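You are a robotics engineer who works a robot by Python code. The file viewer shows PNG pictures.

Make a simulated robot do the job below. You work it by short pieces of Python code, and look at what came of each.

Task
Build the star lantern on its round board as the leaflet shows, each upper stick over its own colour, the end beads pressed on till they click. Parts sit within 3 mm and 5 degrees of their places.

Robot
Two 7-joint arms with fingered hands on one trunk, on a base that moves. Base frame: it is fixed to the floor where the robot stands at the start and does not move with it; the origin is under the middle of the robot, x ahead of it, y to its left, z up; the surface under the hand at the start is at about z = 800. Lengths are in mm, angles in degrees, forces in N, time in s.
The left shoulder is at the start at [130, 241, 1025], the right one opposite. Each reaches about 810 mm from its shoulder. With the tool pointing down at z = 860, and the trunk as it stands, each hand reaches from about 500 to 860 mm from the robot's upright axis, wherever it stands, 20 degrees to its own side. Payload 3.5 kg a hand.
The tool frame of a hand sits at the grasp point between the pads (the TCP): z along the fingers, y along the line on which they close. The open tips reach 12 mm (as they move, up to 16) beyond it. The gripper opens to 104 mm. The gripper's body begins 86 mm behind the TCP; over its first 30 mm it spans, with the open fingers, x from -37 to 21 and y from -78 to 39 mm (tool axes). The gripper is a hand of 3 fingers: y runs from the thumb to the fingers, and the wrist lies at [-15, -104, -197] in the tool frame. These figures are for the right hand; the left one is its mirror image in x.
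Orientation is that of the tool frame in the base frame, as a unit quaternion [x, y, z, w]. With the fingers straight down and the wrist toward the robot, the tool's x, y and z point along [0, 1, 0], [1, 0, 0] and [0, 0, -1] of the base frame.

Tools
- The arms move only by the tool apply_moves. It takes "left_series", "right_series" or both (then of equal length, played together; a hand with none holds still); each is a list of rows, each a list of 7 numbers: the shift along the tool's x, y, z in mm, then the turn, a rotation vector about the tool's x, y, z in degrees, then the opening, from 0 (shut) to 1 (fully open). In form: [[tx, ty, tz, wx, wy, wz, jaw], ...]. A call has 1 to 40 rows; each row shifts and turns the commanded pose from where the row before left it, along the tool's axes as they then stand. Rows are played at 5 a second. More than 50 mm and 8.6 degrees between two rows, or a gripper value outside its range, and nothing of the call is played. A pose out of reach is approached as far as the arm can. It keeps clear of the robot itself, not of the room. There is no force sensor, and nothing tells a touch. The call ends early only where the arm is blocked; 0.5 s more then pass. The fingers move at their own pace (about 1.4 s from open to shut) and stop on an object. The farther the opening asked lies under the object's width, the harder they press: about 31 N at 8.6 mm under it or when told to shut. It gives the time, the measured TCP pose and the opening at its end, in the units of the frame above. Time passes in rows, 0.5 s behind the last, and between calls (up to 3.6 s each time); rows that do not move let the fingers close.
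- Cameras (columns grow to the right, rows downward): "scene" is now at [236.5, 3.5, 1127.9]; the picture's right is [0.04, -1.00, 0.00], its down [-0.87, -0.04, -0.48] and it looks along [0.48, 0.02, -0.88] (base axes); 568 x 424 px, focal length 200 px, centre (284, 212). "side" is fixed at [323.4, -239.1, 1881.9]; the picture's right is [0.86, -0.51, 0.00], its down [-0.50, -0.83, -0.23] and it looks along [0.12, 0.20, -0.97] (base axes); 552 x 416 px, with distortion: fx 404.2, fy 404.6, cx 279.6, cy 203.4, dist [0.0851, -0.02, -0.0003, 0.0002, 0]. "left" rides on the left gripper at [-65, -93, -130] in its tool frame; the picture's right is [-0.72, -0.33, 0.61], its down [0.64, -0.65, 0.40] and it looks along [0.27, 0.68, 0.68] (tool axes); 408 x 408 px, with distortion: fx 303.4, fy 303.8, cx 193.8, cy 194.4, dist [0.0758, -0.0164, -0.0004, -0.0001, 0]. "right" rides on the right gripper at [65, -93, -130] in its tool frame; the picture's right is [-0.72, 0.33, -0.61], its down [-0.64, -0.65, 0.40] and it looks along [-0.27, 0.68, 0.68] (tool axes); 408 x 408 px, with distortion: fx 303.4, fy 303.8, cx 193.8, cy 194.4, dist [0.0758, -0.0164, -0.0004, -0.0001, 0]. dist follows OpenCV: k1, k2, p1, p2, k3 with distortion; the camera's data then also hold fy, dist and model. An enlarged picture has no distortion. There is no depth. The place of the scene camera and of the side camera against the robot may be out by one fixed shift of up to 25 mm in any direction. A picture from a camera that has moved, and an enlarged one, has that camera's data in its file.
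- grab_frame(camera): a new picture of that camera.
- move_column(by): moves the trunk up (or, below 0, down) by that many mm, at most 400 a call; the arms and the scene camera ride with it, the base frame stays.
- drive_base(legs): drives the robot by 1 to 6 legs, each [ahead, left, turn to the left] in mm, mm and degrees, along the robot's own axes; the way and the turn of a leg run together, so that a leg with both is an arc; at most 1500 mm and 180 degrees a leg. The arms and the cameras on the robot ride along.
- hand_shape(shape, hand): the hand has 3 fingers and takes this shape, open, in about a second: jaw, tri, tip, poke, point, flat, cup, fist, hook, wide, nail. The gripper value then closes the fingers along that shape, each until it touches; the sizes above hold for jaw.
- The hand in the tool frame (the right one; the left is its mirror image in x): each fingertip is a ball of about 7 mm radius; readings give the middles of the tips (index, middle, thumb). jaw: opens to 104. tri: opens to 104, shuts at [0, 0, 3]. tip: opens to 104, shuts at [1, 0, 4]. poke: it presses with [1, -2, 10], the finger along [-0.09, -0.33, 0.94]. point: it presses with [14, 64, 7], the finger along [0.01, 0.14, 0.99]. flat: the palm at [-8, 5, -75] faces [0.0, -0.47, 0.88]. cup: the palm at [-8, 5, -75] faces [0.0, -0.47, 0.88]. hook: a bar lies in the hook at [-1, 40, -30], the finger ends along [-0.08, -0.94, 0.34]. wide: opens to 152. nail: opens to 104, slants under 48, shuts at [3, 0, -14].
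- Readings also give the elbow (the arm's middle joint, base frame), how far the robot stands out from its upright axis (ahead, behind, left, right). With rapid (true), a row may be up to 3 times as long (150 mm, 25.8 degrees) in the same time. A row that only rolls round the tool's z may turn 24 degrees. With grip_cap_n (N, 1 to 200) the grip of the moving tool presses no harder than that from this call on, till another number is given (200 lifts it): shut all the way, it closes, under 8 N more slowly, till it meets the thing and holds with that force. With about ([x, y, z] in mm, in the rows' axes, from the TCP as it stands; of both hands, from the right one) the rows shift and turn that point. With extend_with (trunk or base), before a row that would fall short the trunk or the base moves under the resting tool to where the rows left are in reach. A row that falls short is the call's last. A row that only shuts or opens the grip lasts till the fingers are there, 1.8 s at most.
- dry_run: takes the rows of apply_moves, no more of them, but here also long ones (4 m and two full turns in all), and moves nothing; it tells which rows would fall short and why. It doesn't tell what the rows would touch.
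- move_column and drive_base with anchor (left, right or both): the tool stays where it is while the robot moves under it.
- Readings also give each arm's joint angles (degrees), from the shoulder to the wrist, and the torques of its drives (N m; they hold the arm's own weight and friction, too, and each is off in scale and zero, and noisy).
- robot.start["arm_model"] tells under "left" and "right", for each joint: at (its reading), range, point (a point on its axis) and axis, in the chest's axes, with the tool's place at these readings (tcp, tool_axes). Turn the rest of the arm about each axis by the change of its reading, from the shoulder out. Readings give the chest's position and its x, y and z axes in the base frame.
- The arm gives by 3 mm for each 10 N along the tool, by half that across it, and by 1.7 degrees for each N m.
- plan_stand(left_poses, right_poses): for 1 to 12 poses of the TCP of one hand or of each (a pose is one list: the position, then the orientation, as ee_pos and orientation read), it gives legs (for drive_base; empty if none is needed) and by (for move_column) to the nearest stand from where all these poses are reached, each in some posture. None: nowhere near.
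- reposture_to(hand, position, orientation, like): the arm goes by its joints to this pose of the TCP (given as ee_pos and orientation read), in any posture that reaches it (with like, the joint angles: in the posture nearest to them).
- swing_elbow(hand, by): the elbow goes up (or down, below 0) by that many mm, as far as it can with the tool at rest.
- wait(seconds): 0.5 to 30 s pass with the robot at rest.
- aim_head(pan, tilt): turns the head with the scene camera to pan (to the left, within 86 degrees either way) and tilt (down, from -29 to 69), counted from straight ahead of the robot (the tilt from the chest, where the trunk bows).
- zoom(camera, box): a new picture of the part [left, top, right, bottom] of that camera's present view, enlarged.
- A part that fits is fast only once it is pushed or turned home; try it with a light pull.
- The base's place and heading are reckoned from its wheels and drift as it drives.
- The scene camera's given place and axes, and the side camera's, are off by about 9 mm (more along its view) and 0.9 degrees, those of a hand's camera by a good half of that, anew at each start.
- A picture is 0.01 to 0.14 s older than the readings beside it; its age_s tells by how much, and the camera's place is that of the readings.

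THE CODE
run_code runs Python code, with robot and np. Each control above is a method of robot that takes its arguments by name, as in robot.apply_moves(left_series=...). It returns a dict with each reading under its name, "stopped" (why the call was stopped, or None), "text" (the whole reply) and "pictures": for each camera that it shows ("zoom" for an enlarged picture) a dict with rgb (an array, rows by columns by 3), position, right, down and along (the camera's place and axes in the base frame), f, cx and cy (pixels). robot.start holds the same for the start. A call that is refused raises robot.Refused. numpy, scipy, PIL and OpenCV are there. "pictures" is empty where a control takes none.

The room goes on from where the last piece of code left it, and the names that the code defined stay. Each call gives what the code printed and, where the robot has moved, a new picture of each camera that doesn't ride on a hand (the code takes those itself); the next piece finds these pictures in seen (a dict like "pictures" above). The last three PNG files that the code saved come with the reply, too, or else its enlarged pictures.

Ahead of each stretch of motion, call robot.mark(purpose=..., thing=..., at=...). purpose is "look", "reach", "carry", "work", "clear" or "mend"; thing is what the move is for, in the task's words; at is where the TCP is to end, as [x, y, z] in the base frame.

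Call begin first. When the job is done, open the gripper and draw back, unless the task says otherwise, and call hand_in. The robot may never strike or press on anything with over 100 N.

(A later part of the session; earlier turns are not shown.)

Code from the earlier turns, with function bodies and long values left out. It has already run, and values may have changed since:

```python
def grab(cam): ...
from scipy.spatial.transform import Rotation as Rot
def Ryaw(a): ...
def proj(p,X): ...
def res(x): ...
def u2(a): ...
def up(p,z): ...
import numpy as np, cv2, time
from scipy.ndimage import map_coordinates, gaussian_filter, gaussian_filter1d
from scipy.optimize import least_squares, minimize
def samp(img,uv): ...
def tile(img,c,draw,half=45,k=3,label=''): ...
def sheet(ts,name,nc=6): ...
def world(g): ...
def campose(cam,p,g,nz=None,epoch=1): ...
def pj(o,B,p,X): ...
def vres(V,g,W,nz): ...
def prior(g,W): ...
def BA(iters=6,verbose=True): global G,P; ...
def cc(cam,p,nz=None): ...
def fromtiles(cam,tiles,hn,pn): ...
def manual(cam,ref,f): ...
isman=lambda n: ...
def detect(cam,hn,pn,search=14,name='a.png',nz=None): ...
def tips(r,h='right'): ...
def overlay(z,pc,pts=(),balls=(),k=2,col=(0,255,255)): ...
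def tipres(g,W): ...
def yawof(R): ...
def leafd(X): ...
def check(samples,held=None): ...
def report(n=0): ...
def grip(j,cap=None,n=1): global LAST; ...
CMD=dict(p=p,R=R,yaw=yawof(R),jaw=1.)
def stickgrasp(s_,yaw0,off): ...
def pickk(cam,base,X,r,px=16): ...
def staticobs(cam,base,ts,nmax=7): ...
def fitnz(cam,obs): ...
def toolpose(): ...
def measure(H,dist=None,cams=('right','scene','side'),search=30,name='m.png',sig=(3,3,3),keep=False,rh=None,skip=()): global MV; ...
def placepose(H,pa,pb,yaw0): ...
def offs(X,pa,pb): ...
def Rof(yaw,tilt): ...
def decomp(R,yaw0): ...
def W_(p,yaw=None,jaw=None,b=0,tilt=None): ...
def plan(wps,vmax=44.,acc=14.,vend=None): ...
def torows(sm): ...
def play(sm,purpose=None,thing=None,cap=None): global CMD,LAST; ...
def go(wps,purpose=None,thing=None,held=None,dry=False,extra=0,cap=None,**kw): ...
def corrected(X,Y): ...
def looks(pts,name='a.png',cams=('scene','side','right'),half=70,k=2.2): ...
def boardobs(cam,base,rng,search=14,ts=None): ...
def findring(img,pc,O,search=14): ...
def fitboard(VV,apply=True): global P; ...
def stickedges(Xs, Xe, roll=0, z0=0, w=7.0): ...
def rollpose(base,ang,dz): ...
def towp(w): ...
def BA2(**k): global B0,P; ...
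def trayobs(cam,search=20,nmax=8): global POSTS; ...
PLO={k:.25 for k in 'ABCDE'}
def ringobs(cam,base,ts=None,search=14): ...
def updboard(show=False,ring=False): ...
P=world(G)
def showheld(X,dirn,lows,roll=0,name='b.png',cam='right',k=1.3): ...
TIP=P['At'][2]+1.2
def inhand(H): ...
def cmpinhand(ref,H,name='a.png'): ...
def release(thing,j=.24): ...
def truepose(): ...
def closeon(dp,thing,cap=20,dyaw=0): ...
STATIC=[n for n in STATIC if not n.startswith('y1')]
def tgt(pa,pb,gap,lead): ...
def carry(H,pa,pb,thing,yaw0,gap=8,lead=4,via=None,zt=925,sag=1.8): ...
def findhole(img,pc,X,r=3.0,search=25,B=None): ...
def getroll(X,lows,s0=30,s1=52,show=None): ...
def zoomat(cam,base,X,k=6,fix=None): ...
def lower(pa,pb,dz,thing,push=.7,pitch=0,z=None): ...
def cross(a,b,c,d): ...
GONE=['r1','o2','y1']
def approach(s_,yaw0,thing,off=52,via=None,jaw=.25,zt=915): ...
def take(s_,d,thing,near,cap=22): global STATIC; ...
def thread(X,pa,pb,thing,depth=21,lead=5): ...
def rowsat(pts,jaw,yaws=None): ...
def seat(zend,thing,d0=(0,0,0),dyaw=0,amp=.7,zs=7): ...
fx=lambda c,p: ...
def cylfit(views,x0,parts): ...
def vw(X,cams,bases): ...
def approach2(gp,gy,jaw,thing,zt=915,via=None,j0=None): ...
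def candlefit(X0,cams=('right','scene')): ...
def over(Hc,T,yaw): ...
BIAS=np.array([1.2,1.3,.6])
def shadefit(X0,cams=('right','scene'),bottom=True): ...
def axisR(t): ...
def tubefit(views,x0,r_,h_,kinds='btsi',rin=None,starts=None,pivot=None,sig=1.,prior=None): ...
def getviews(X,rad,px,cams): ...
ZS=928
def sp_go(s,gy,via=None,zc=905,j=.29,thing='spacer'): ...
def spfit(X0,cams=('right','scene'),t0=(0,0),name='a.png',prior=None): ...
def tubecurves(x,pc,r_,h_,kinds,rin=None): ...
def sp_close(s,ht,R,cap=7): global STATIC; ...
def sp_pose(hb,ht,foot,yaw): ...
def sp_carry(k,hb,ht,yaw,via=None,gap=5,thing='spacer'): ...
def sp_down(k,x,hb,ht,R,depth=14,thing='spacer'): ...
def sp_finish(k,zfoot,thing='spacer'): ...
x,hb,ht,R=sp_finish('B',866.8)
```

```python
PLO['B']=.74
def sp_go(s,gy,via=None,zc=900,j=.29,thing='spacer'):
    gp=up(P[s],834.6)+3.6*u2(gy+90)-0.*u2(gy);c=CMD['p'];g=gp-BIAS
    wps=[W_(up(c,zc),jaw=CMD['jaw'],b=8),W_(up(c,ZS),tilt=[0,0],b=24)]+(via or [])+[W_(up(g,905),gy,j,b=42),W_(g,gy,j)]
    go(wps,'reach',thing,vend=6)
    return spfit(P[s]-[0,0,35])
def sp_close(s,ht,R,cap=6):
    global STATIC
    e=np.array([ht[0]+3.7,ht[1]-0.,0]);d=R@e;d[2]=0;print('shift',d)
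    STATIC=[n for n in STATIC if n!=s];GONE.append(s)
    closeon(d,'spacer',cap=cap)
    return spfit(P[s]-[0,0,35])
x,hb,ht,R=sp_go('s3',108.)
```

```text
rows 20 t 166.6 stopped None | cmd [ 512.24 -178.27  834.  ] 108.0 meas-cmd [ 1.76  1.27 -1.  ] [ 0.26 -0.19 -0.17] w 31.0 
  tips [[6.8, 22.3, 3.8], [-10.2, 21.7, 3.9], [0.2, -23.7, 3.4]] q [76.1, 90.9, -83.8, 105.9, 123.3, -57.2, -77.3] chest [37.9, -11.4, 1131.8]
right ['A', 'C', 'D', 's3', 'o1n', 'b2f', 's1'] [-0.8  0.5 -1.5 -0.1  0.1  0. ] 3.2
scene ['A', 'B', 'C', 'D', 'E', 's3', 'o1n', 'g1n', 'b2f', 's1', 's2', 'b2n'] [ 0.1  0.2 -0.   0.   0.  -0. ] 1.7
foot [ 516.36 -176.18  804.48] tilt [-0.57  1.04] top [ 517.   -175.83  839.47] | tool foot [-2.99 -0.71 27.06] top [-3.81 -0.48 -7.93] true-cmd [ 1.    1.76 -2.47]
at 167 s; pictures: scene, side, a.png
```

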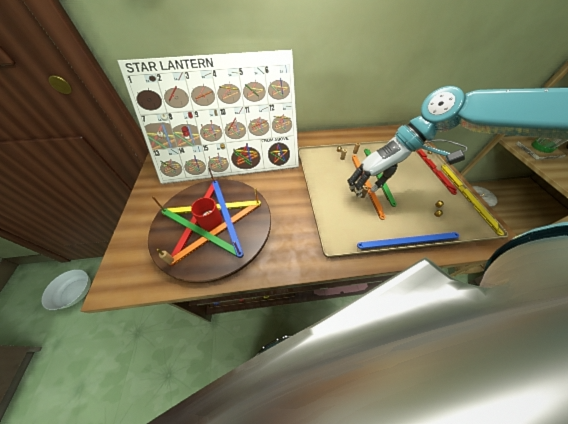

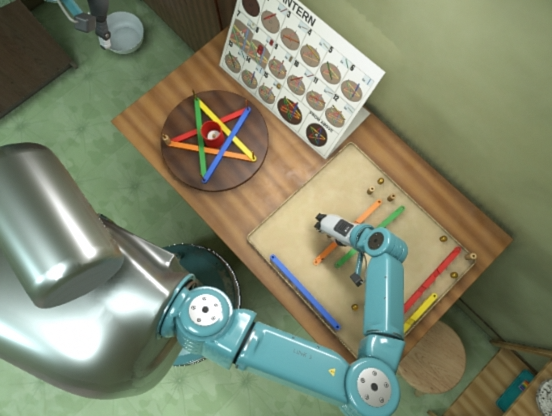

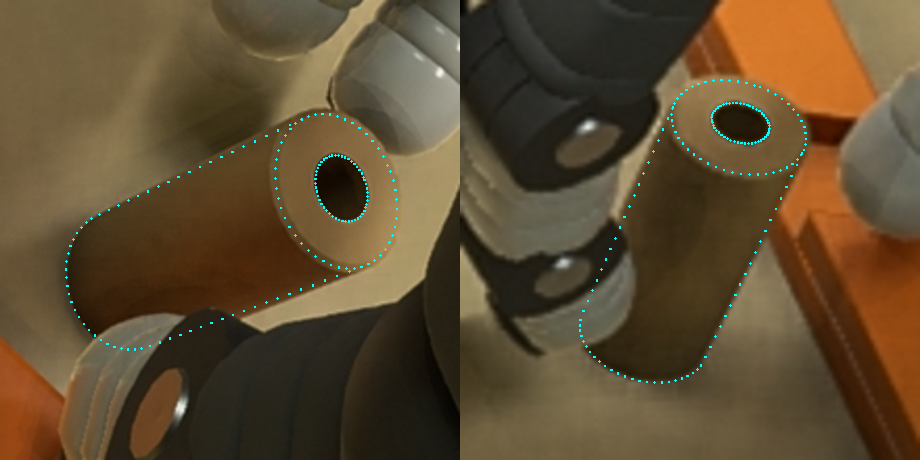

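```python
updboard()
x,hb,ht,R=sp_close('s3',ht,R)
```

```text
[['B', 'C', 'D', 'E'], ['B', 'C', 'D', 'E', 's3', 'o1n', 'g1n', 'b2f', 's1', 's2', 'b2n', 'r2n']]
board shift [ 0.01  0.06 -0.03] sd [0.11 0.25 0.05] max 2.2 [array([ 0., -0., -0.,  0.,  0., -0.]), array([ 0.14,  0.17,  0.08,  0.02,  0.02, -0.02])]
shift [ 0.2 -0.4  0. ]
rows 2 t 168.3 stopped None | cmd [ 512.49 -178.7   834.  ] 108.0 meas-cmd [ 2.11  1.2  -1.5 ] [ 0.26 -0.19 -0.17] w 8.2 
  tips [[6.1, 6.4, 4.1], [-10.7, 10.3, 3.5], [0.2, -15.9, 3.1]] q [76.0, 91.0, -83.8, 105.9, 123.4, -57.3, -77.4] chest [37.9, -11.4, 1131.8]
right ['A', 'C', 'D', 'o1n', 'b2f', 's1'] [ 0.2 -0.7  0.  -0.   0.  -0. ] 3.2
scene ['A', 'B', 'C', 'D', 'E', 'g1n', 'o1n', 'b2f', 's1', 's2', 'b2n', 'r2n'] [ 0.2  0.1  0.2  0.   0.  -0. ] 2.1
foot [ 516.78 -176.41  805.1 ] tilt [5.83 1.23] top [ 517.53 -179.97  839.91] | tool foot [-2.32  1.04 27.45] top [-2.1  -2.48 -7.37] true-cmd [ 2.3   0.49 -1.47]
at 168 s; pictures: scene, side, a.png
```

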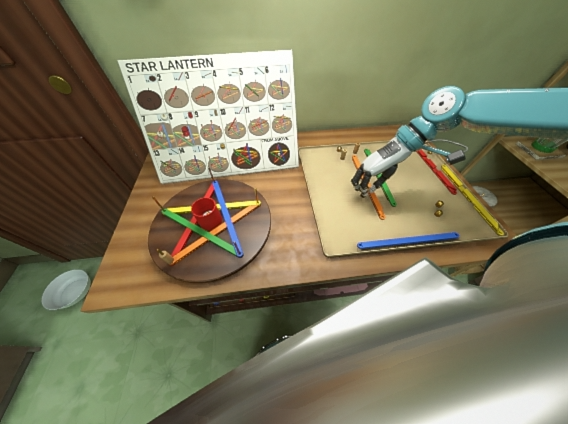

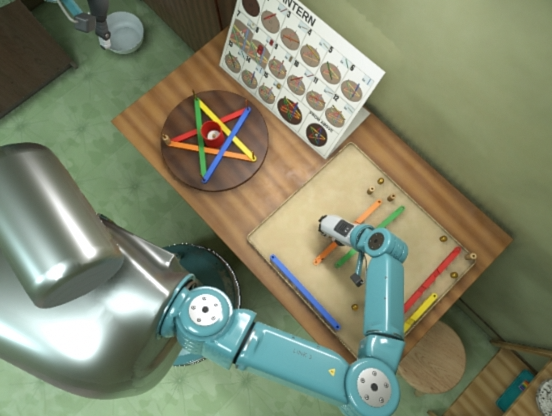

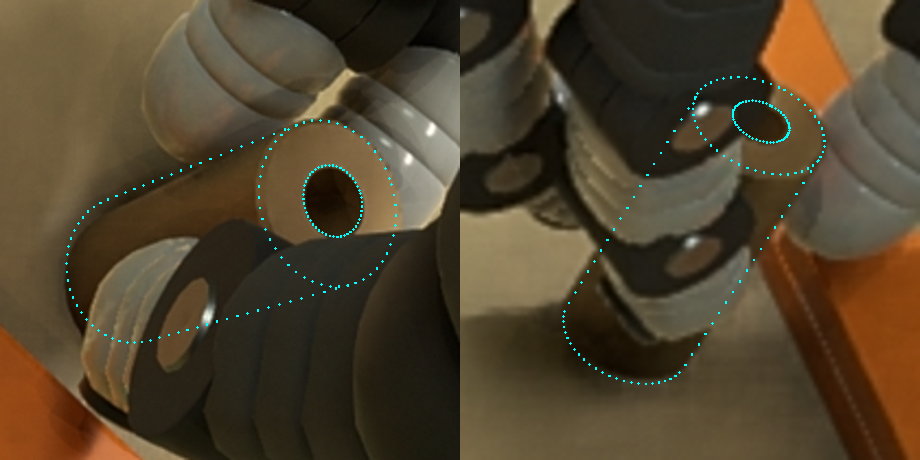

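```python
x,hb,ht,R=sp_carry('E',hb,ht,128.,gap=5.5)
print('off',x[:3]-P['Et'])
```

```text
rows 17 t 172.2 stopped None | cmd [303.72 125.42 913.73] 128.0 meas-cmd [ 2.48  0.78 -0.23] [ 0.35 -0.08 -0.14] w 4.0 
  tips [[6.0, 2.0, 3.7], [-11.3, 8.9, 3.6], [-0.1, -10.7, 2.5]] q [96.0, 34.0, -86.1, 122.0, 91.7, -61.9, -9.1] chest [36.9, -12.1, 1131.7]
conv 0.0
right ['E'] [ 1.8 -0.   0.  -0.  -0.   0. ] 0.1
scene ['B', 'C', 'D', 'E', 'b2f', 'o1n', 'g1n', 's1', 's2', 'b2n', 'g1f'] [ 0.1  0.1 -0.1  0.   0.  -0. ] 2.4
foot [310.11 131.55 884.3 ] tilt [1.7  2.86] top [311.85 130.51 919.24] | tool foot [-4.95  5.77 28.77] top [-5.65  0.5  -5.82] true-cmd [ 4.32  0.78 -0.23]
off [2.4 4.9 4.1]
at 172 s; pictures: scene, side, a.png
```

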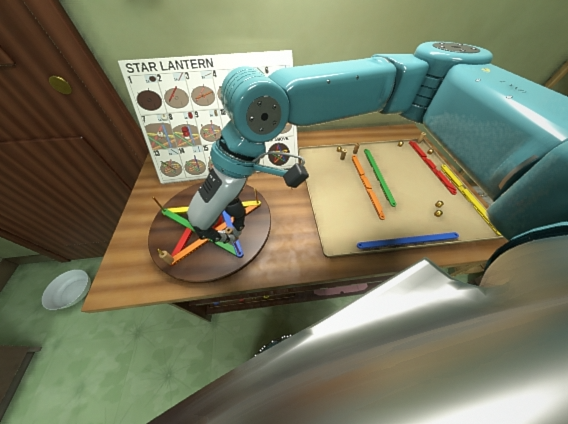

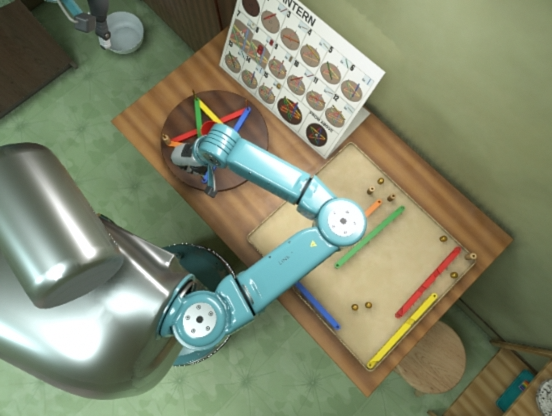

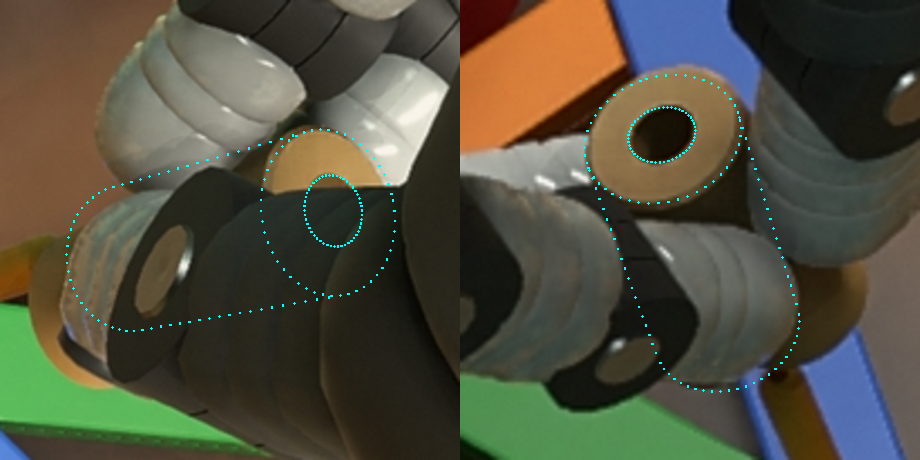

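```python
def tubefit(views,x0,r_,h_,kinds='btsi',rin=None,starts=None,pivot=None,sig=1.,prior=None,st_=4,sp_=1.2):
    ims=[]
    for z,pc in views:
        im=gaussian_filter(np.log(z['rgb']+12.),(sig,sig,0));ims.append((np.gradient(im,axis=1),np.gradient(im,axis=0),pc))
    def sc(x):
        s=0
        for gx,gy,pc in ims:
            for q in tubecurves(x,pc,r_,h_,kinds,rin):
                d=np.gradient(q,axis=0);n=np.c_[-d[:,1],d[:,0]]/np.linalg.norm(d,axis=1)[:,None]
                s+=np.sqrt(np.linalg.norm(samp(gx,q)*n[:,:1]+samp(gy,q)*n[:,1:],axis=1)+1e-4).sum()
        return s-(prior(x) if prior else 0)
    x0=np.array(x0,float);pv=h_*.75 if pivot is None else pivot;pt=x0[:3]+axisR(x0[3:5])[:,2]*pv
    cand=[]
    rs=np.random.RandomState(0)
    for i in range(starts or 1500):
        t=x0[3:5]+rs.randn(2)*st_;cand.append(np.r_[pt+rs.randn(3)*sp_-axisR(t)[:,2]*pv,t])
    cand.append(x0);cand.sort(key=lambda x:-sc(x));best=None
    for x in cand[:8]:
        for st in (.8,.3): x=minimize(lambda x:-sc(x),x,method='Nelder-Mead',options=dict(initial_simplex=np.vstack([x,x+st*np.eye(5)]),xatol=.01,maxfev=400)).x
        if best is None or sc(x)>sc(best): best=x
    x=best;ts=[]
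    for z,pc in views:
        q=np.vstack(tubecurves(x,pc,r_,h_,kinds,rin));hf=int(np.ptp(q,axis=0).max()*.75)+8;ts.append(tile(z['rgb'],(q.max(0)+q.min(0))/2,[(q,(0,255,255))],half=hf,k=230/hf))
    return x,ts
def spfit(X0,cams=('right','scene'),t0=(0,0),name='a.png',prior=None,**kw):
    views,nzr=getviews(X0+[0,0,17],22,110,cams)
    x,ts=tubefit(views,np.r_[X0,t0],7.,35.,kinds='btsi',rin=3.,pivot=32,prior=prior,**kw)
    sheet(ts,name);p,R=toolpose();p=p+nzr[:3];R=Rot.from_rotvec(np.radians(nzr[3:])).as_matrix()@R
    top=x[:3]+axisR(x[3:5])[:,2]*35
    with np.printoptions(precision=2): print('foot',x[:3],'tilt',x[3:],'top',top,'| tool foot',(x[:3]-p)@R,'top',(top-p)@R,'true-cmd',p-CMD['p'])
    return x,(x[:3]-p)@R,(top-p)@R,R
t0=np.array([-10,0.]);X0=np.array([311,129,920.5])-axisR(t0)[:,2]*35
x,hb,ht,R=spfit(X0,cams=('right','scene','side'),t0=t0,starts=6000,st_=8,sp_=1.3)
print('off',x[:3]-P['Et'])
```

```text
right ['E'] [ 1.9 -0.  -0.  -0.  -0.   0. ] 0.1
scene ['B', 'C', 'D', 'E', 'b2f', 'o1n', 'g1n', 's1', 's2', 'b2n', 'g1f'] [ 0.2  0.2  0.   0.   0.  -0. ] 1.9
side ['B', 'D'] None 0
foot [312.56 124.94 885.35] tilt [-8.85 -1.42] top [311.7  130.32 919.93] | tool foot [-2.82 -1.02 28.38] top [-5.4   0.39 -6.5 ] true-cmd [ 4.33  0.78 -0.23]
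off [ 4.9 -1.7  5.1]
at 172 s; pictures: a.png
```

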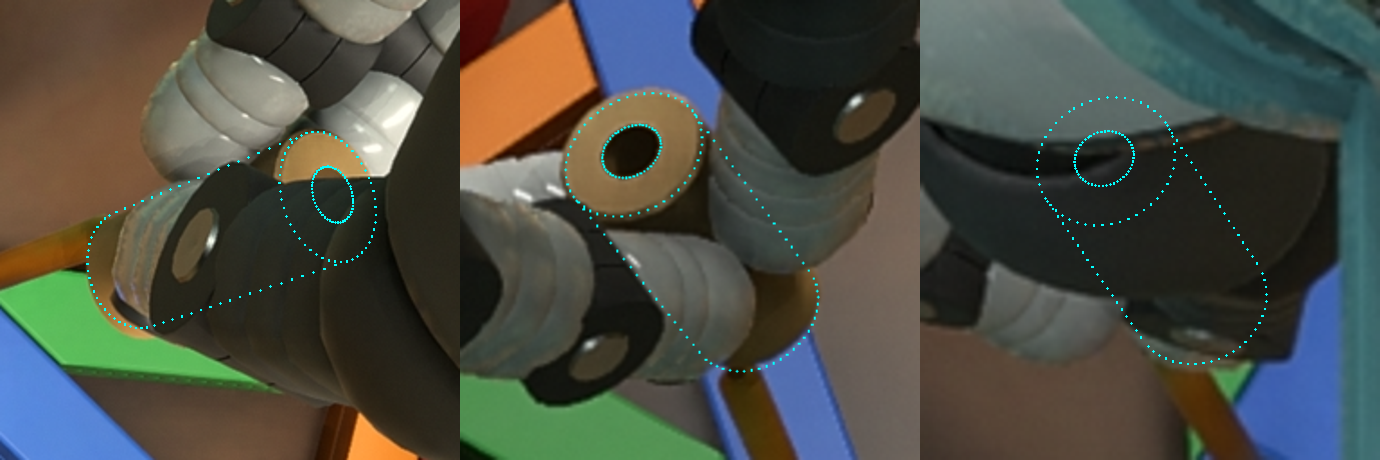

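```python
x,hb,ht,R=spfit(x[:3],t0=x[3:],starts=3000,st_=2,sp_=1.)
print('off',x[:3]-P['Et'])
b=grab('right');z=zoomat('right',b,P['Et'],k=4);pc=cc('right',z)
pts=np.array([P['Eb']+(P['Et']-P['Eb'])*f for f in np.linspace(.2,1,17)])
sheet([tile(z['rgb'],proj(pc,P['Et'])[0],[(proj(pc,pts),(0,255,255))],half=200,k=2)],'b.png')
```

```text
right ['E'] [ 1.8 -0.  -0.  -0.  -0.   0. ] 0.1
scene ['B', 'C', 'D', 'E', 'b2f', 'o1n', 'g1n', 's1', 's2', 'b2n', 'g1f'] [ 0.2  0.2  0.   0.   0.  -0. ] 1.8
foot [312.66 125.13 885.37] tilt [-8.49 -1.65] top [311.65 130.29 919.97] | tool foot [-3.02 -0.93 28.35] top [-5.36  0.39 -6.54] true-cmd [ 4.32  0.78 -0.23]
off [ 5.  -1.5  5.2]
at 172 s; pictures: a.png, b.png
```

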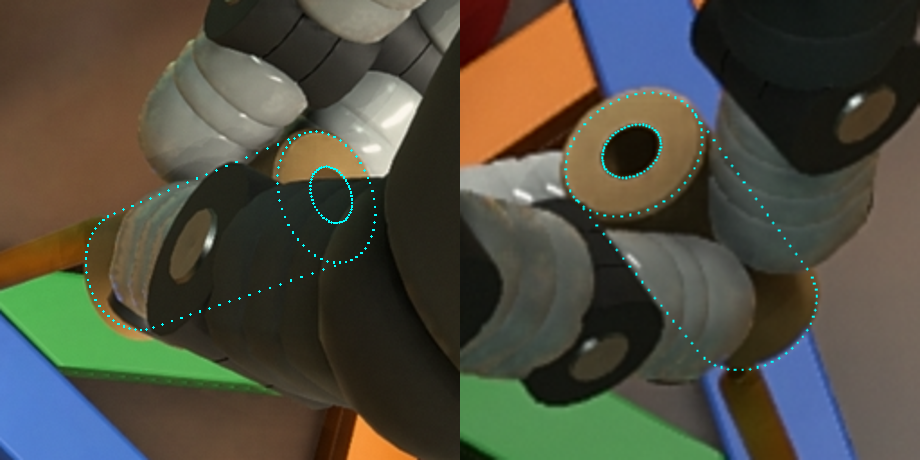

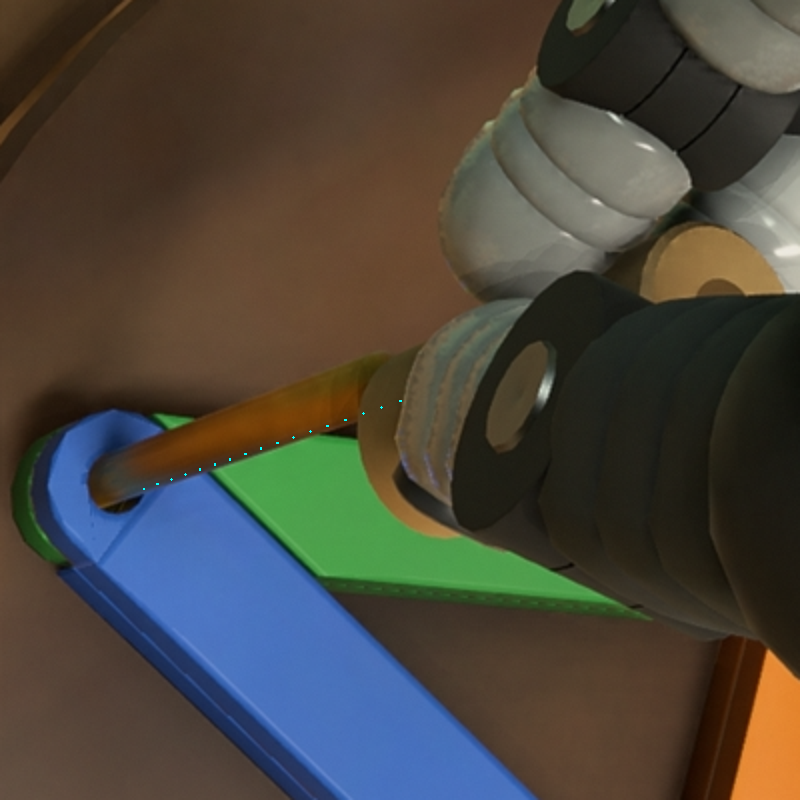

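```python
def sp_align(k,x,hb,ht,R,gap=3.,extra=(0,0),thing='spacer'):
    p=x[:3]-R@hb;dt=-x[3:5]
    e=up(P[k+'t'],TIP+gap)-(p+axisR(dt)@R@hb)+np.r_[extra,0]
    print('corr',e,dt)
    go([W_(CMD['p']+e,tilt=CMD['tilt']+dt)],'carry',thing,acc=3,vmax=6)
    return spfit(up(P[k+'t'],TIP+gap),starts=3000,st_=2.5)
x,hb,ht,R=sp_align('E',x,hb,ht,R,extra=(-.4,-.2))
print('off',x[:3]-P['Et'])
```

```text
corr [-4.6 -2.8 -1. ] [8.5 1.7]
rows 10 t 174.3 stopped None | cmd [299.15 122.6  912.74] 128.0 meas-cmd [ 1.45  1.7  -0.34] [-0.11 -0.05 -0.15] w 4.1 
  tips [[6.0, 2.0, 3.7], [-9.8, 8.8, 4.1], [-0.4, -12.4, 2.8]] q [92.2, 39.7, -84.7, 127.5, 87.3, -54.9, -10.6] chest [37.0, -12.3, 1131.7]
right ['D', 'E'] [-1.   0.1 -0.  -0.   0.   0. ] 0.6
scene ['B', 'C', 'D', 'E', 'b2f', 'o1n', 'g1n', 's1', 'o1f', 's2', 'b2n'] [ 0.   0.4 -0.  -0.   0.  -0. ] 2.0
foot [308.49 126.16 885.46] tilt [-1.74 -1.85] top [307.36 127.22 920.43] | tool foot [-6.46 -4.89 27.24] top [-8.35 -2.24 -7.61] true-cmd [ 0.46  1.76 -0.34]
off [ 0.8 -0.5  5.3]
at 174 s; pictures: scene, side, a.png
```

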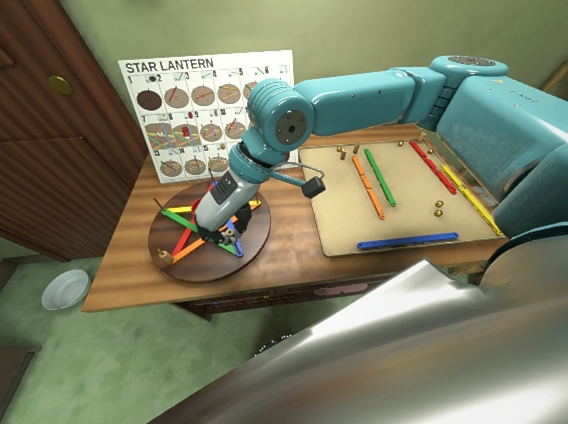

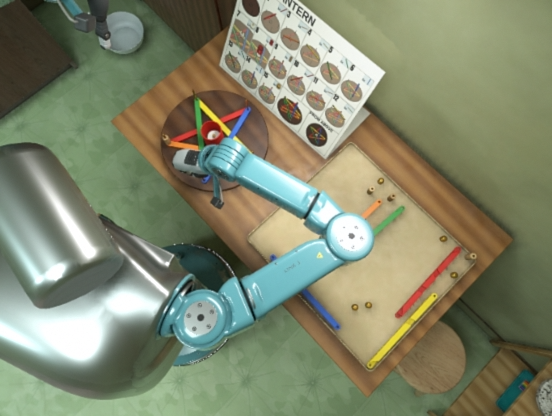

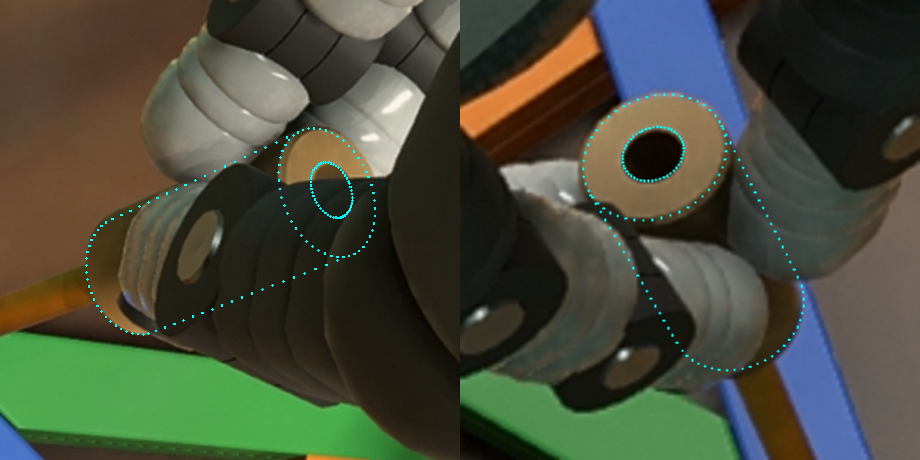

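```python
x[3:5]*=.5
x,hb,ht,R=sp_down('E',x,hb,ht,R)
print('off',x[:3]-P['Et'])
```

```text
corr [-0.4  0.1  0. ] [0.9 0.9]
rows 5 t 175.8 stopped None | cmd [298.77 122.7  894.68] 128.0 meas-cmd [2.73 1.2  0.12] [ 0.21 -0.2  -0.27] w 4.1 
  tips [[6.0, 2.0, 3.7], [-9.8, 8.8, 4.1], [-1.2, -12.3, 2.1]] q [89.1, 40.6, -85.8, 127.3, 84.8, -52.4, -12.2] chest [36.9, -12.2, 1131.7]
right ['D'] [ 0.9 -0.2 -0.  -0.  -0.1 -0.1] 0.3
scene ['A', 'B', 'D', 'b2f', 'o1n', 'g1n', 's1', 's2', 'b2n', 'g1f'] [ 0.   0.1 -0.1  0.   0.  -0. ] 1.1
foot [306.95 125.88 866.71] tilt [-2.29 -0.37] top [306.72 127.28 901.68] | tool foot [-3.13 -2.62 28.24] top [-6.04  0.57 -6.49] true-cmd [3.62 1.   0.12]
off [ -0.7  -0.8 -13.5]
at 176 s; pictures: scene, side, a.png
```

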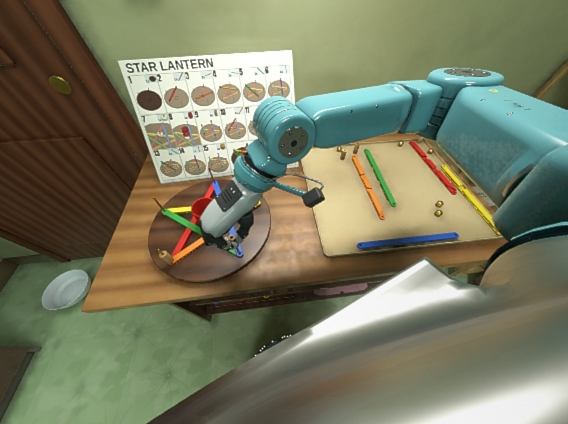

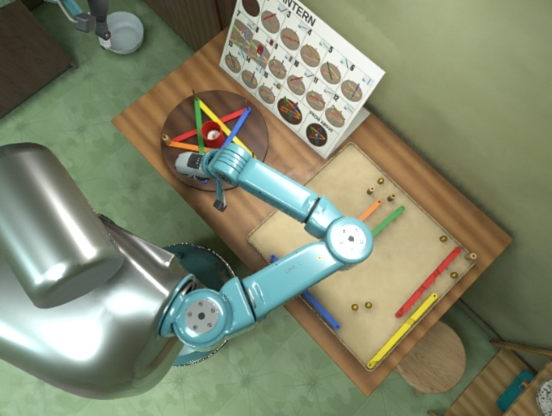

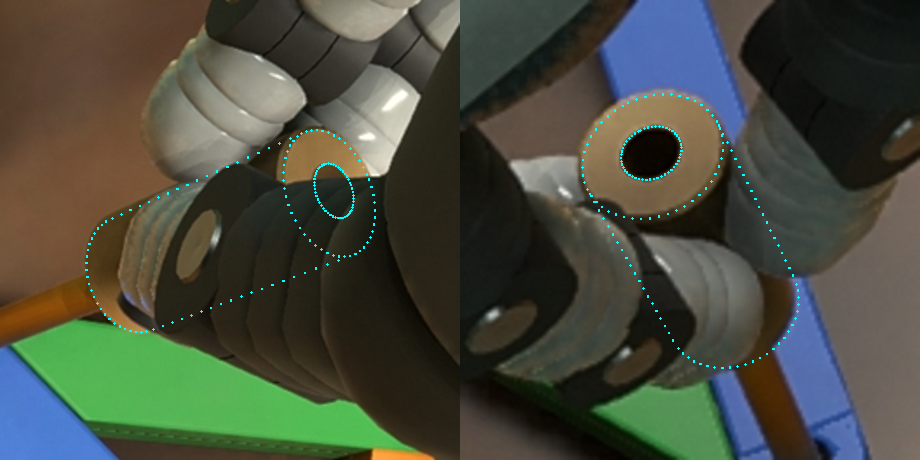

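```python
x,hb,ht,R=sp_finish('E',866.7)
```

```text
rows 6 t 177.3 stopped None | cmd [298.77 122.7  854.98] 128.0 meas-cmd [ 2.03  1.2  -1.18] [ 0.21 -0.2  -0.27] w 4.1 
  tips [[6.0, 2.0, 3.7], [-11.3, 8.8, 4.0], [-1.2, -12.3, 2.1]] q [84.1, 40.4, -88.7, 125.6, 79.2, -49.4, -14.0] chest [37.0, -12.2, 1131.7]
rows 1 t 178.7 stopped None | cmd [298.77 122.7  854.98] 128.0 meas-cmd [ 1.83  1.3  -0.98] [ 0.21 -0.2  -0.27] w 24.2 
  tips [[6.5, 18.7, 4.7], [-10.8, 19.6, 3.7], [-1.5, -20.9, 2.9]] q [84.1, 40.4, -88.7, 125.6, 79.2, -49.4, -13.9] chest [36.9, -12.2, 1131.7]
right [] [0. 0. 0. 0. 0. 0.] 0
scene ['A', 'B', 'D', 'b2f', 'o1n', 'g1n', 'b2n', 'r2n'] [ 0.  -0.1 -0.2  0.   0.  -0. ] 0.9
foot [306.98 127.01 825.49] tilt [0.03 0.42] top [307.24 126.99 860.49] | tool foot [-5.06 -3.14 28.76] top [-7.48 -1.34 -6.11] true-cmd [ 1.83  1.3  -0.98]
at 179 s; pictures: scene, side, a.png
```

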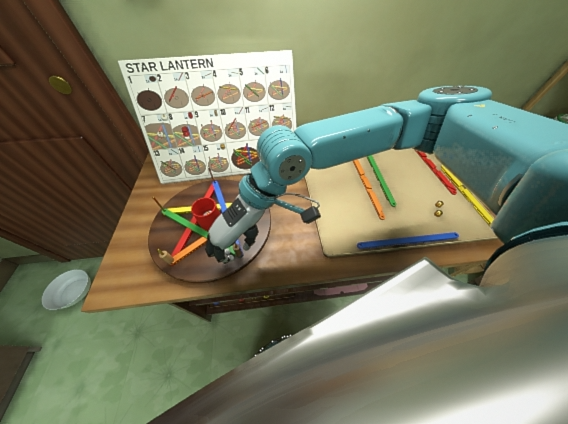

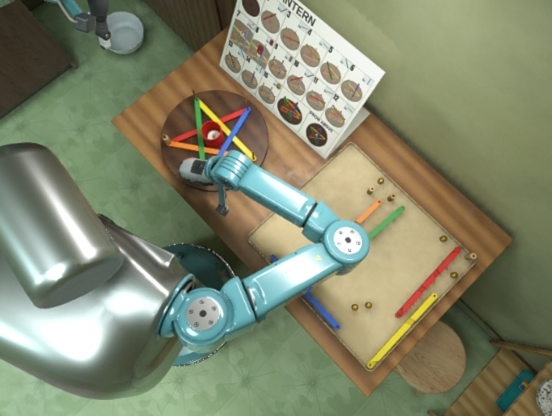

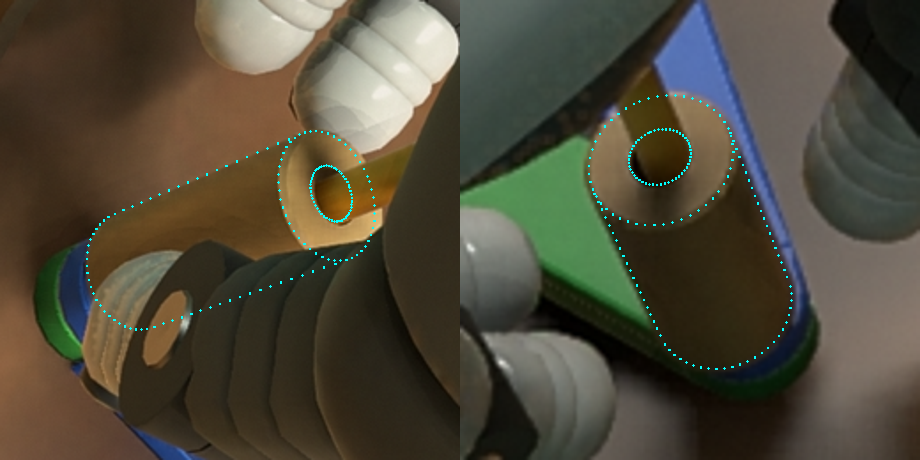

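```python
PLO['E']=.74
def sp_go(s,gy,via=None,zc=900,j=.29,thing='spacer'):
    gp=up(P[s],834.6)+4.4*u2(gy+90)+.3*u2(gy);c=CMD['p'];g=gp-BIAS
    wps=[W_(up(c,zc),jaw=CMD['jaw'],b=8),W_(up(c,ZS),tilt=[0,0],b=24)]+(via or [])+[W_(up(g,905),gy,j,b=42),W_(g,gy,j)]
    go(wps,'reach',thing,vend=6)
    return spfit(P[s]-[0,0,35])
def sp_close(s,ht,R,cap=6):
    global STATIC
    e=np.array([ht[0]+4.4,ht[1]+.3,0]);d=R@e;d[2]=0;print('shift',d)
    STATIC=[n for n in STATIC if n!=s];GONE.append(s)
    closeon(d,'spacer',cap=cap)
    return spfit(P[s]-[0,0,35],starts=3000)
x,hb,ht,R=sp_go('s1',66.)
```

```text
rows 19 t 182.8 stopped None | cmd [ 670.36 -132.57  834.  ] 66.0 meas-cmd [ 1.44  1.47 -0.8 ] [ 0.22 -0.05 -0.35] w 31.3 
  tips [[5.7, 21.7, 3.7], [-10.6, 21.6, 4.2], [-0.1, -23.0, 3.5]] q [80.9, 74.4, -82.9, 83.4, 107.2, -44.2, -35.5] chest [36.8, -12.3, 1132.2]
right ['s1', 's2'] [ 0.3 -0.1 -0.5  0.   0.   0. ] 0.2
scene ['B', 'C', 'D', 'E', 's1', 'g1n', 'o1n', 's5', 'y2f', 'b2f', 'r2n'] [ 0.1  0.2  0.1  0.   0.  -0. ] 2.6
foot [ 674.75 -133.2   804.75] tilt [0.4  0.79] top [ 675.24 -133.45  839.74] | tool foot [-3.27 -0.89 27.94] top [-3.77 -0.76 -7.06] true-cmd [ 1.76  1.41 -1.3 ]
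at 183 s; pictures: scene, side, a.png
```

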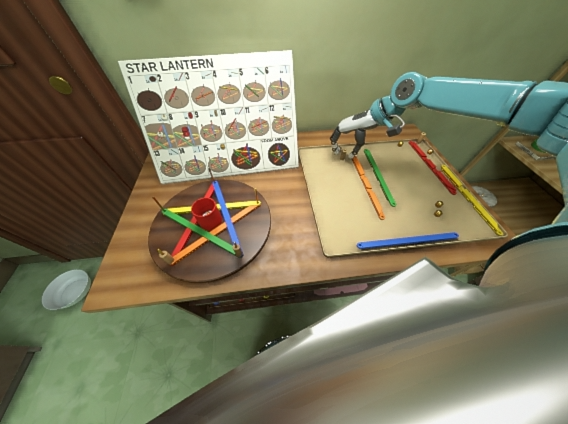

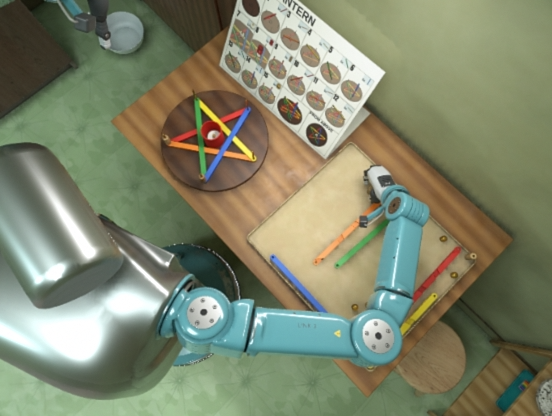

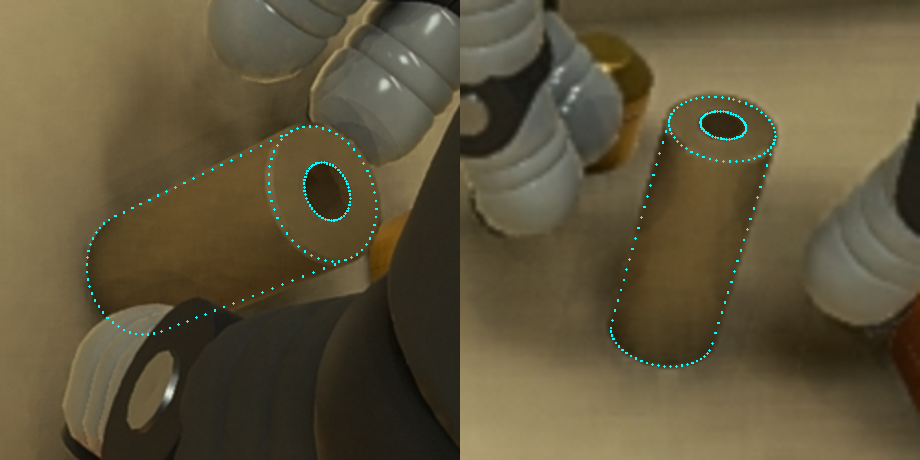

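```python
updboard()
x,hb,ht,R=sp_close('s1',ht,R)
```

```text
[['C', 'D', 'E'], ['A', 'B', 'C', 'D', 'E', 's1', 'g1n', 'o1n', 's5', 'y2f', 'b2f', 'r2n', 'b2n']]
board shift [-0.27 -0.33 -0.04] sd [0.13 0.26 0.05] max 2.8 [array([ 0.,  0.,  0.,  0., -0., -0.]), array([ 0.1 ,  0.06, -0.  ,  0.02,  0.02, -0.02])]
shift [-0.8 -0.2  0. ]
rows 3 t 184.9 stopped None | cmd [ 669.6  -132.73  834.  ] 66.0 meas-cmd [ 2.1   1.63 -0.5 ] [ 0.22 -0.05 -0.35] w 4.6 
  tips [[6.4, 4.9, 4.8], [-10.6, 11.5, 5.3], [0.0, -10.0, 3.1]] q [80.9, 74.5, -82.9, 83.5, 107.1, -44.3, -35.5] chest [36.8, -12.2, 1132.2]
right ['o1f', 's2'] [ 0.5  0.  -0.6  0.1  0.  -0. ] 0.5
scene ['B', 'C', 'D', 'E', 'g1n', 'o1n', 's5', 'y2f', 'b2f', 'r2n', 'b2n'] [-0.  -0.1 -0.1  0.   0.  -0. ] 3.2
foot [ 677.27 -133.2   805.19] tilt [2.75 3.05] top [ 679.14 -134.88  840.1 ] | tool foot [-5.51  0.04 27.74] top [-7.85 -0.55 -7.17] true-cmd [ 2.62  1.64 -1.06]
at 185 s; pictures: scene, side, a.png
```

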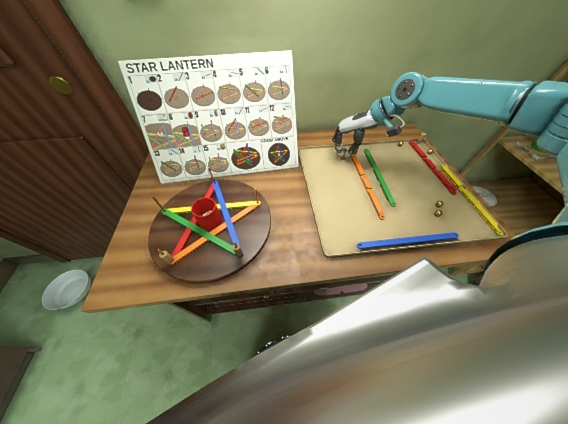

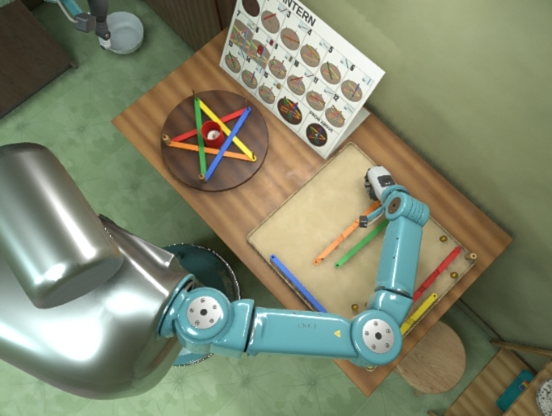

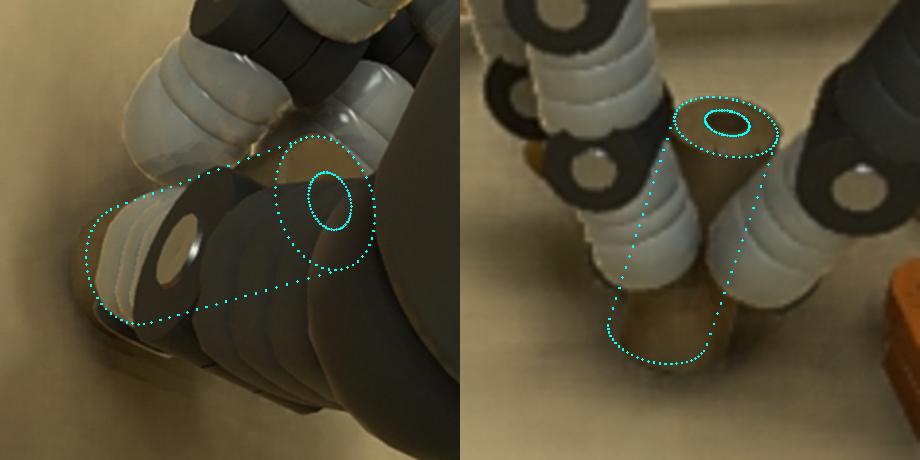

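```python
t0=np.array([-3,2.]);X0=np.array([678,-135,840.])-axisR(t0)[:,2]*35
x,hb,ht,R=spfit(X0,t0=t0,starts=6000,st_=5,sp_=1.5,prior=lambda x:2*(x[2]-805)**2)
looks([P['s1']-[0,0,15]],name='b.png',half=100,k=2.3)
```

```text
right ['o1f', 's2'] [ 0.5  0.  -0.5  0.1  0.  -0. ] 0.5
scene ['B', 'C', 'D', 'E', 'g1n', 'o1n', 's5', 'y2f', 'b2f', 'r2n', 'b2n'] [-0.  -0.1 -0.1  0.   0.  -0. ] 1.7
foot [ 677.33 -133.07  805.1 ] tilt [2.92 3.23] top [ 679.31 -134.85  840.  ] | tool foot [-5.53  0.19 27.86] top [-8.02 -0.45 -7.05] true-cmd [ 2.6   1.64 -1.03]
at 185 s; pictures: a.png, b.png
```

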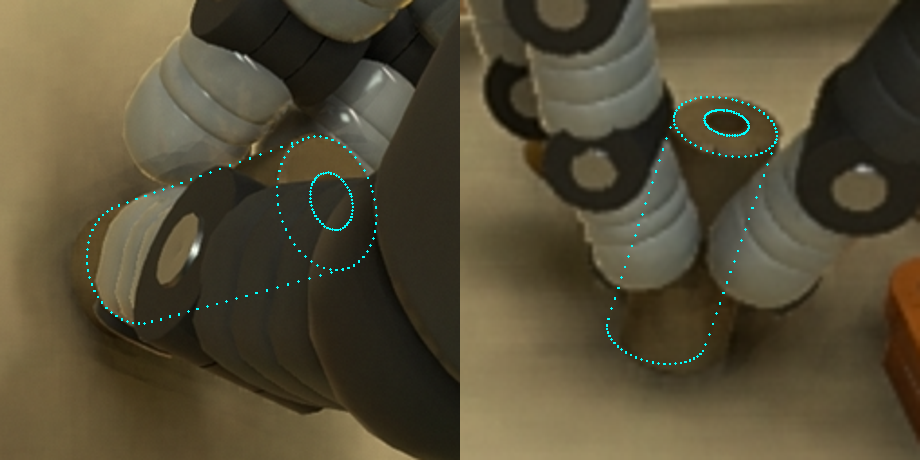

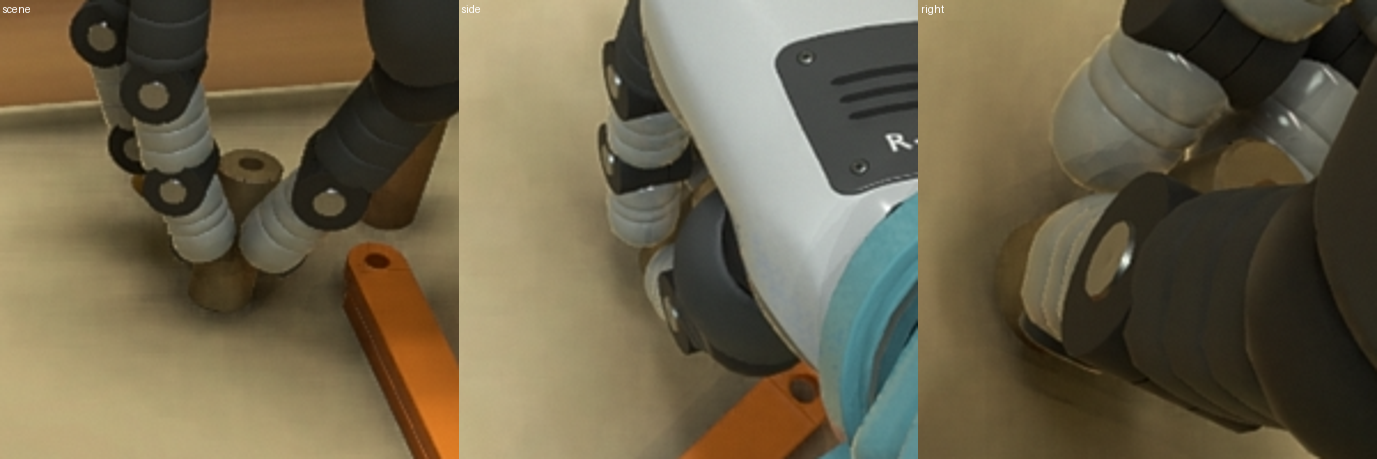

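```python
robot.mark(purpose='mend',thing='spacer',at=[float(v) for v in CMD['p']])
grip(.27)
x,hb,ht,R=spfit(P['s1']-[0,0,35],starts=4000,st_=1,sp_=2.5)
```

```text
rows 1 t 186.3 stopped None | cmd [ 669.6  -132.73  834.  ] 66.0 meas-cmd [ 2.1   1.63 -0.6 ] [ 0.22 -0.05 -0.35] w 27.9 
  tips [[5.8, 20.8, 3.8], [-11.4, 21.1, 4.3], [0.2, -21.6, 2.6]] q [80.9, 74.5, -82.9, 83.5, 107.1, -44.3, -35.5] chest [36.8, -12.2, 1132.2]
right ['s2'] [-0.1 -0.1 -0.1  0.   0.  -0. ] 0.0
scene ['B', 'C', 'D', 'E', 'g1n', 'o1n', 's5', 'y2f', 'b2f', 'r2n', 'b2n'] [-0.  -0.1 -0.1  0.   0.  -0. ] 3.1
foot [ 674.4  -134.75  805.1 ] tilt [0.63 0.55] top [ 674.73 -135.13  840.1 ] | tool foot [-4.09 -2.21 28.13] top [-4.52 -2.29 -6.87] true-cmd [ 1.96  1.58 -0.75]
at 186 s; pictures: scene, side, a.png
```

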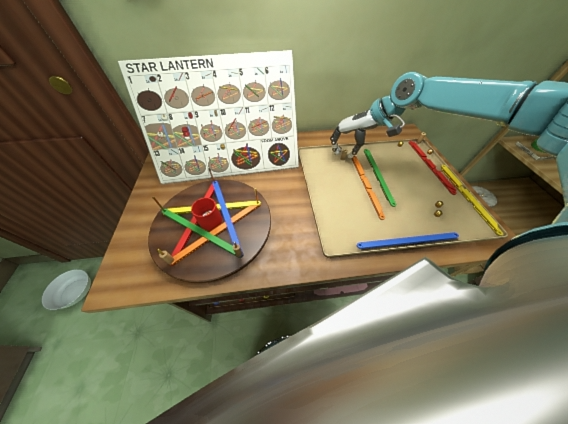

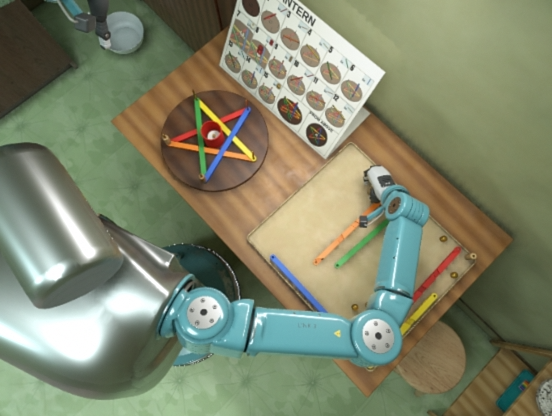

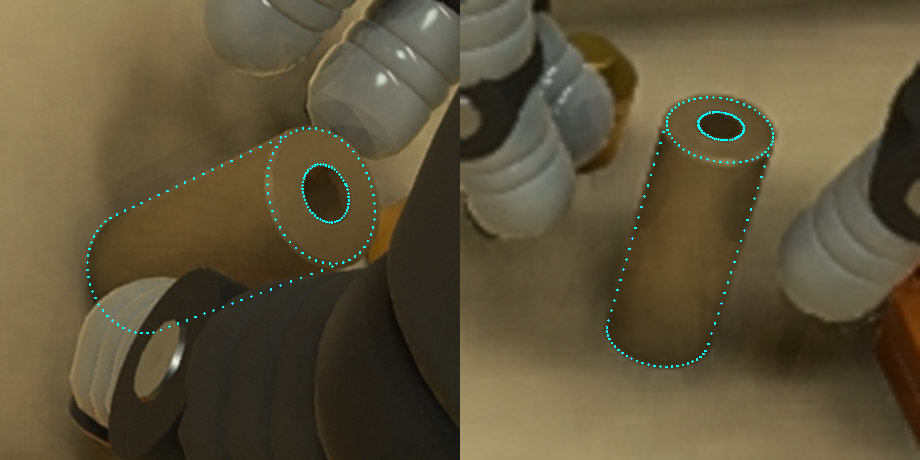

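```python
def sp_go(s,gy,via=None,zc=900,j=.29,thing='spacer'):
    gp=up(P[s],835.)+1.6*u2(gy+90)-1.*u2(gy);c=CMD['p'];g=gp-BIAS
    wps=[W_(up(c,zc),jaw=CMD['jaw'],b=8),W_(up(c,ZS),tilt=[0,0],b=24)]+(via or [])+[W_(up(g,905),gy,j,b=42),W_(g,gy,j)]
    go(wps,'reach',thing,vend=6)
    return spfit(P[s]-[0,0,35])
def sp_close(s,x,ht,R,cap=7):
    global STATIC
    e=np.array([ht[0]+1.6,ht[1]-1.,0]);d=R@e;d[2]=0;print('shift',d)
    STATIC=[n for n in STATIC if n!=s]
    if s not in GONE: GONE.append(s)
    closeon(d,'spacer',cap=cap)
    return spfit(x[:3],starts=3000)
x,hb,ht,R=sp_close('s1',x,ht,R)
```

```text
shift [ 1.3 -4.2  0. ]
rows 3 t 188.2 stopped None | cmd [ 670.91 -136.93  834.  ] 66.0 meas-cmd [-0.61  0.03 -0.9 ] [ 0.2  -0.16 -0.35] w 4.4 
  tips [[5.9, 7.1, 4.3], [-11.5, 10.6, 4.9], [0.4, -11.4, 2.0]] q [80.6, 74.9, -82.6, 83.2, 107.9, -44.5, -36.5] chest [36.8, -12.3, 1132.2]
right ['o1f', 's2'] [-0.5 -0.1 -0.1  0.1  0.  -0.1] 0.8
scene ['B', 'C', 'D', 'E', 'g1n', 'o1n', 's5', 'y2f', 'b2f', 'r2n', 'b2n'] [-0.  -0.1 -0.1  0.   0.  -0. ] 3.2
foot [ 674.75 -140.07  805.25] tilt [-1.3   3.38] top [ 676.82 -139.28  840.18] | tool foot [-5.78 -0.94 27.72] top [-7.33  0.83 -7.21] true-cmd [-1.09 -0.02 -1.03]
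at 188 s; pictures: scene, side, a.png
```

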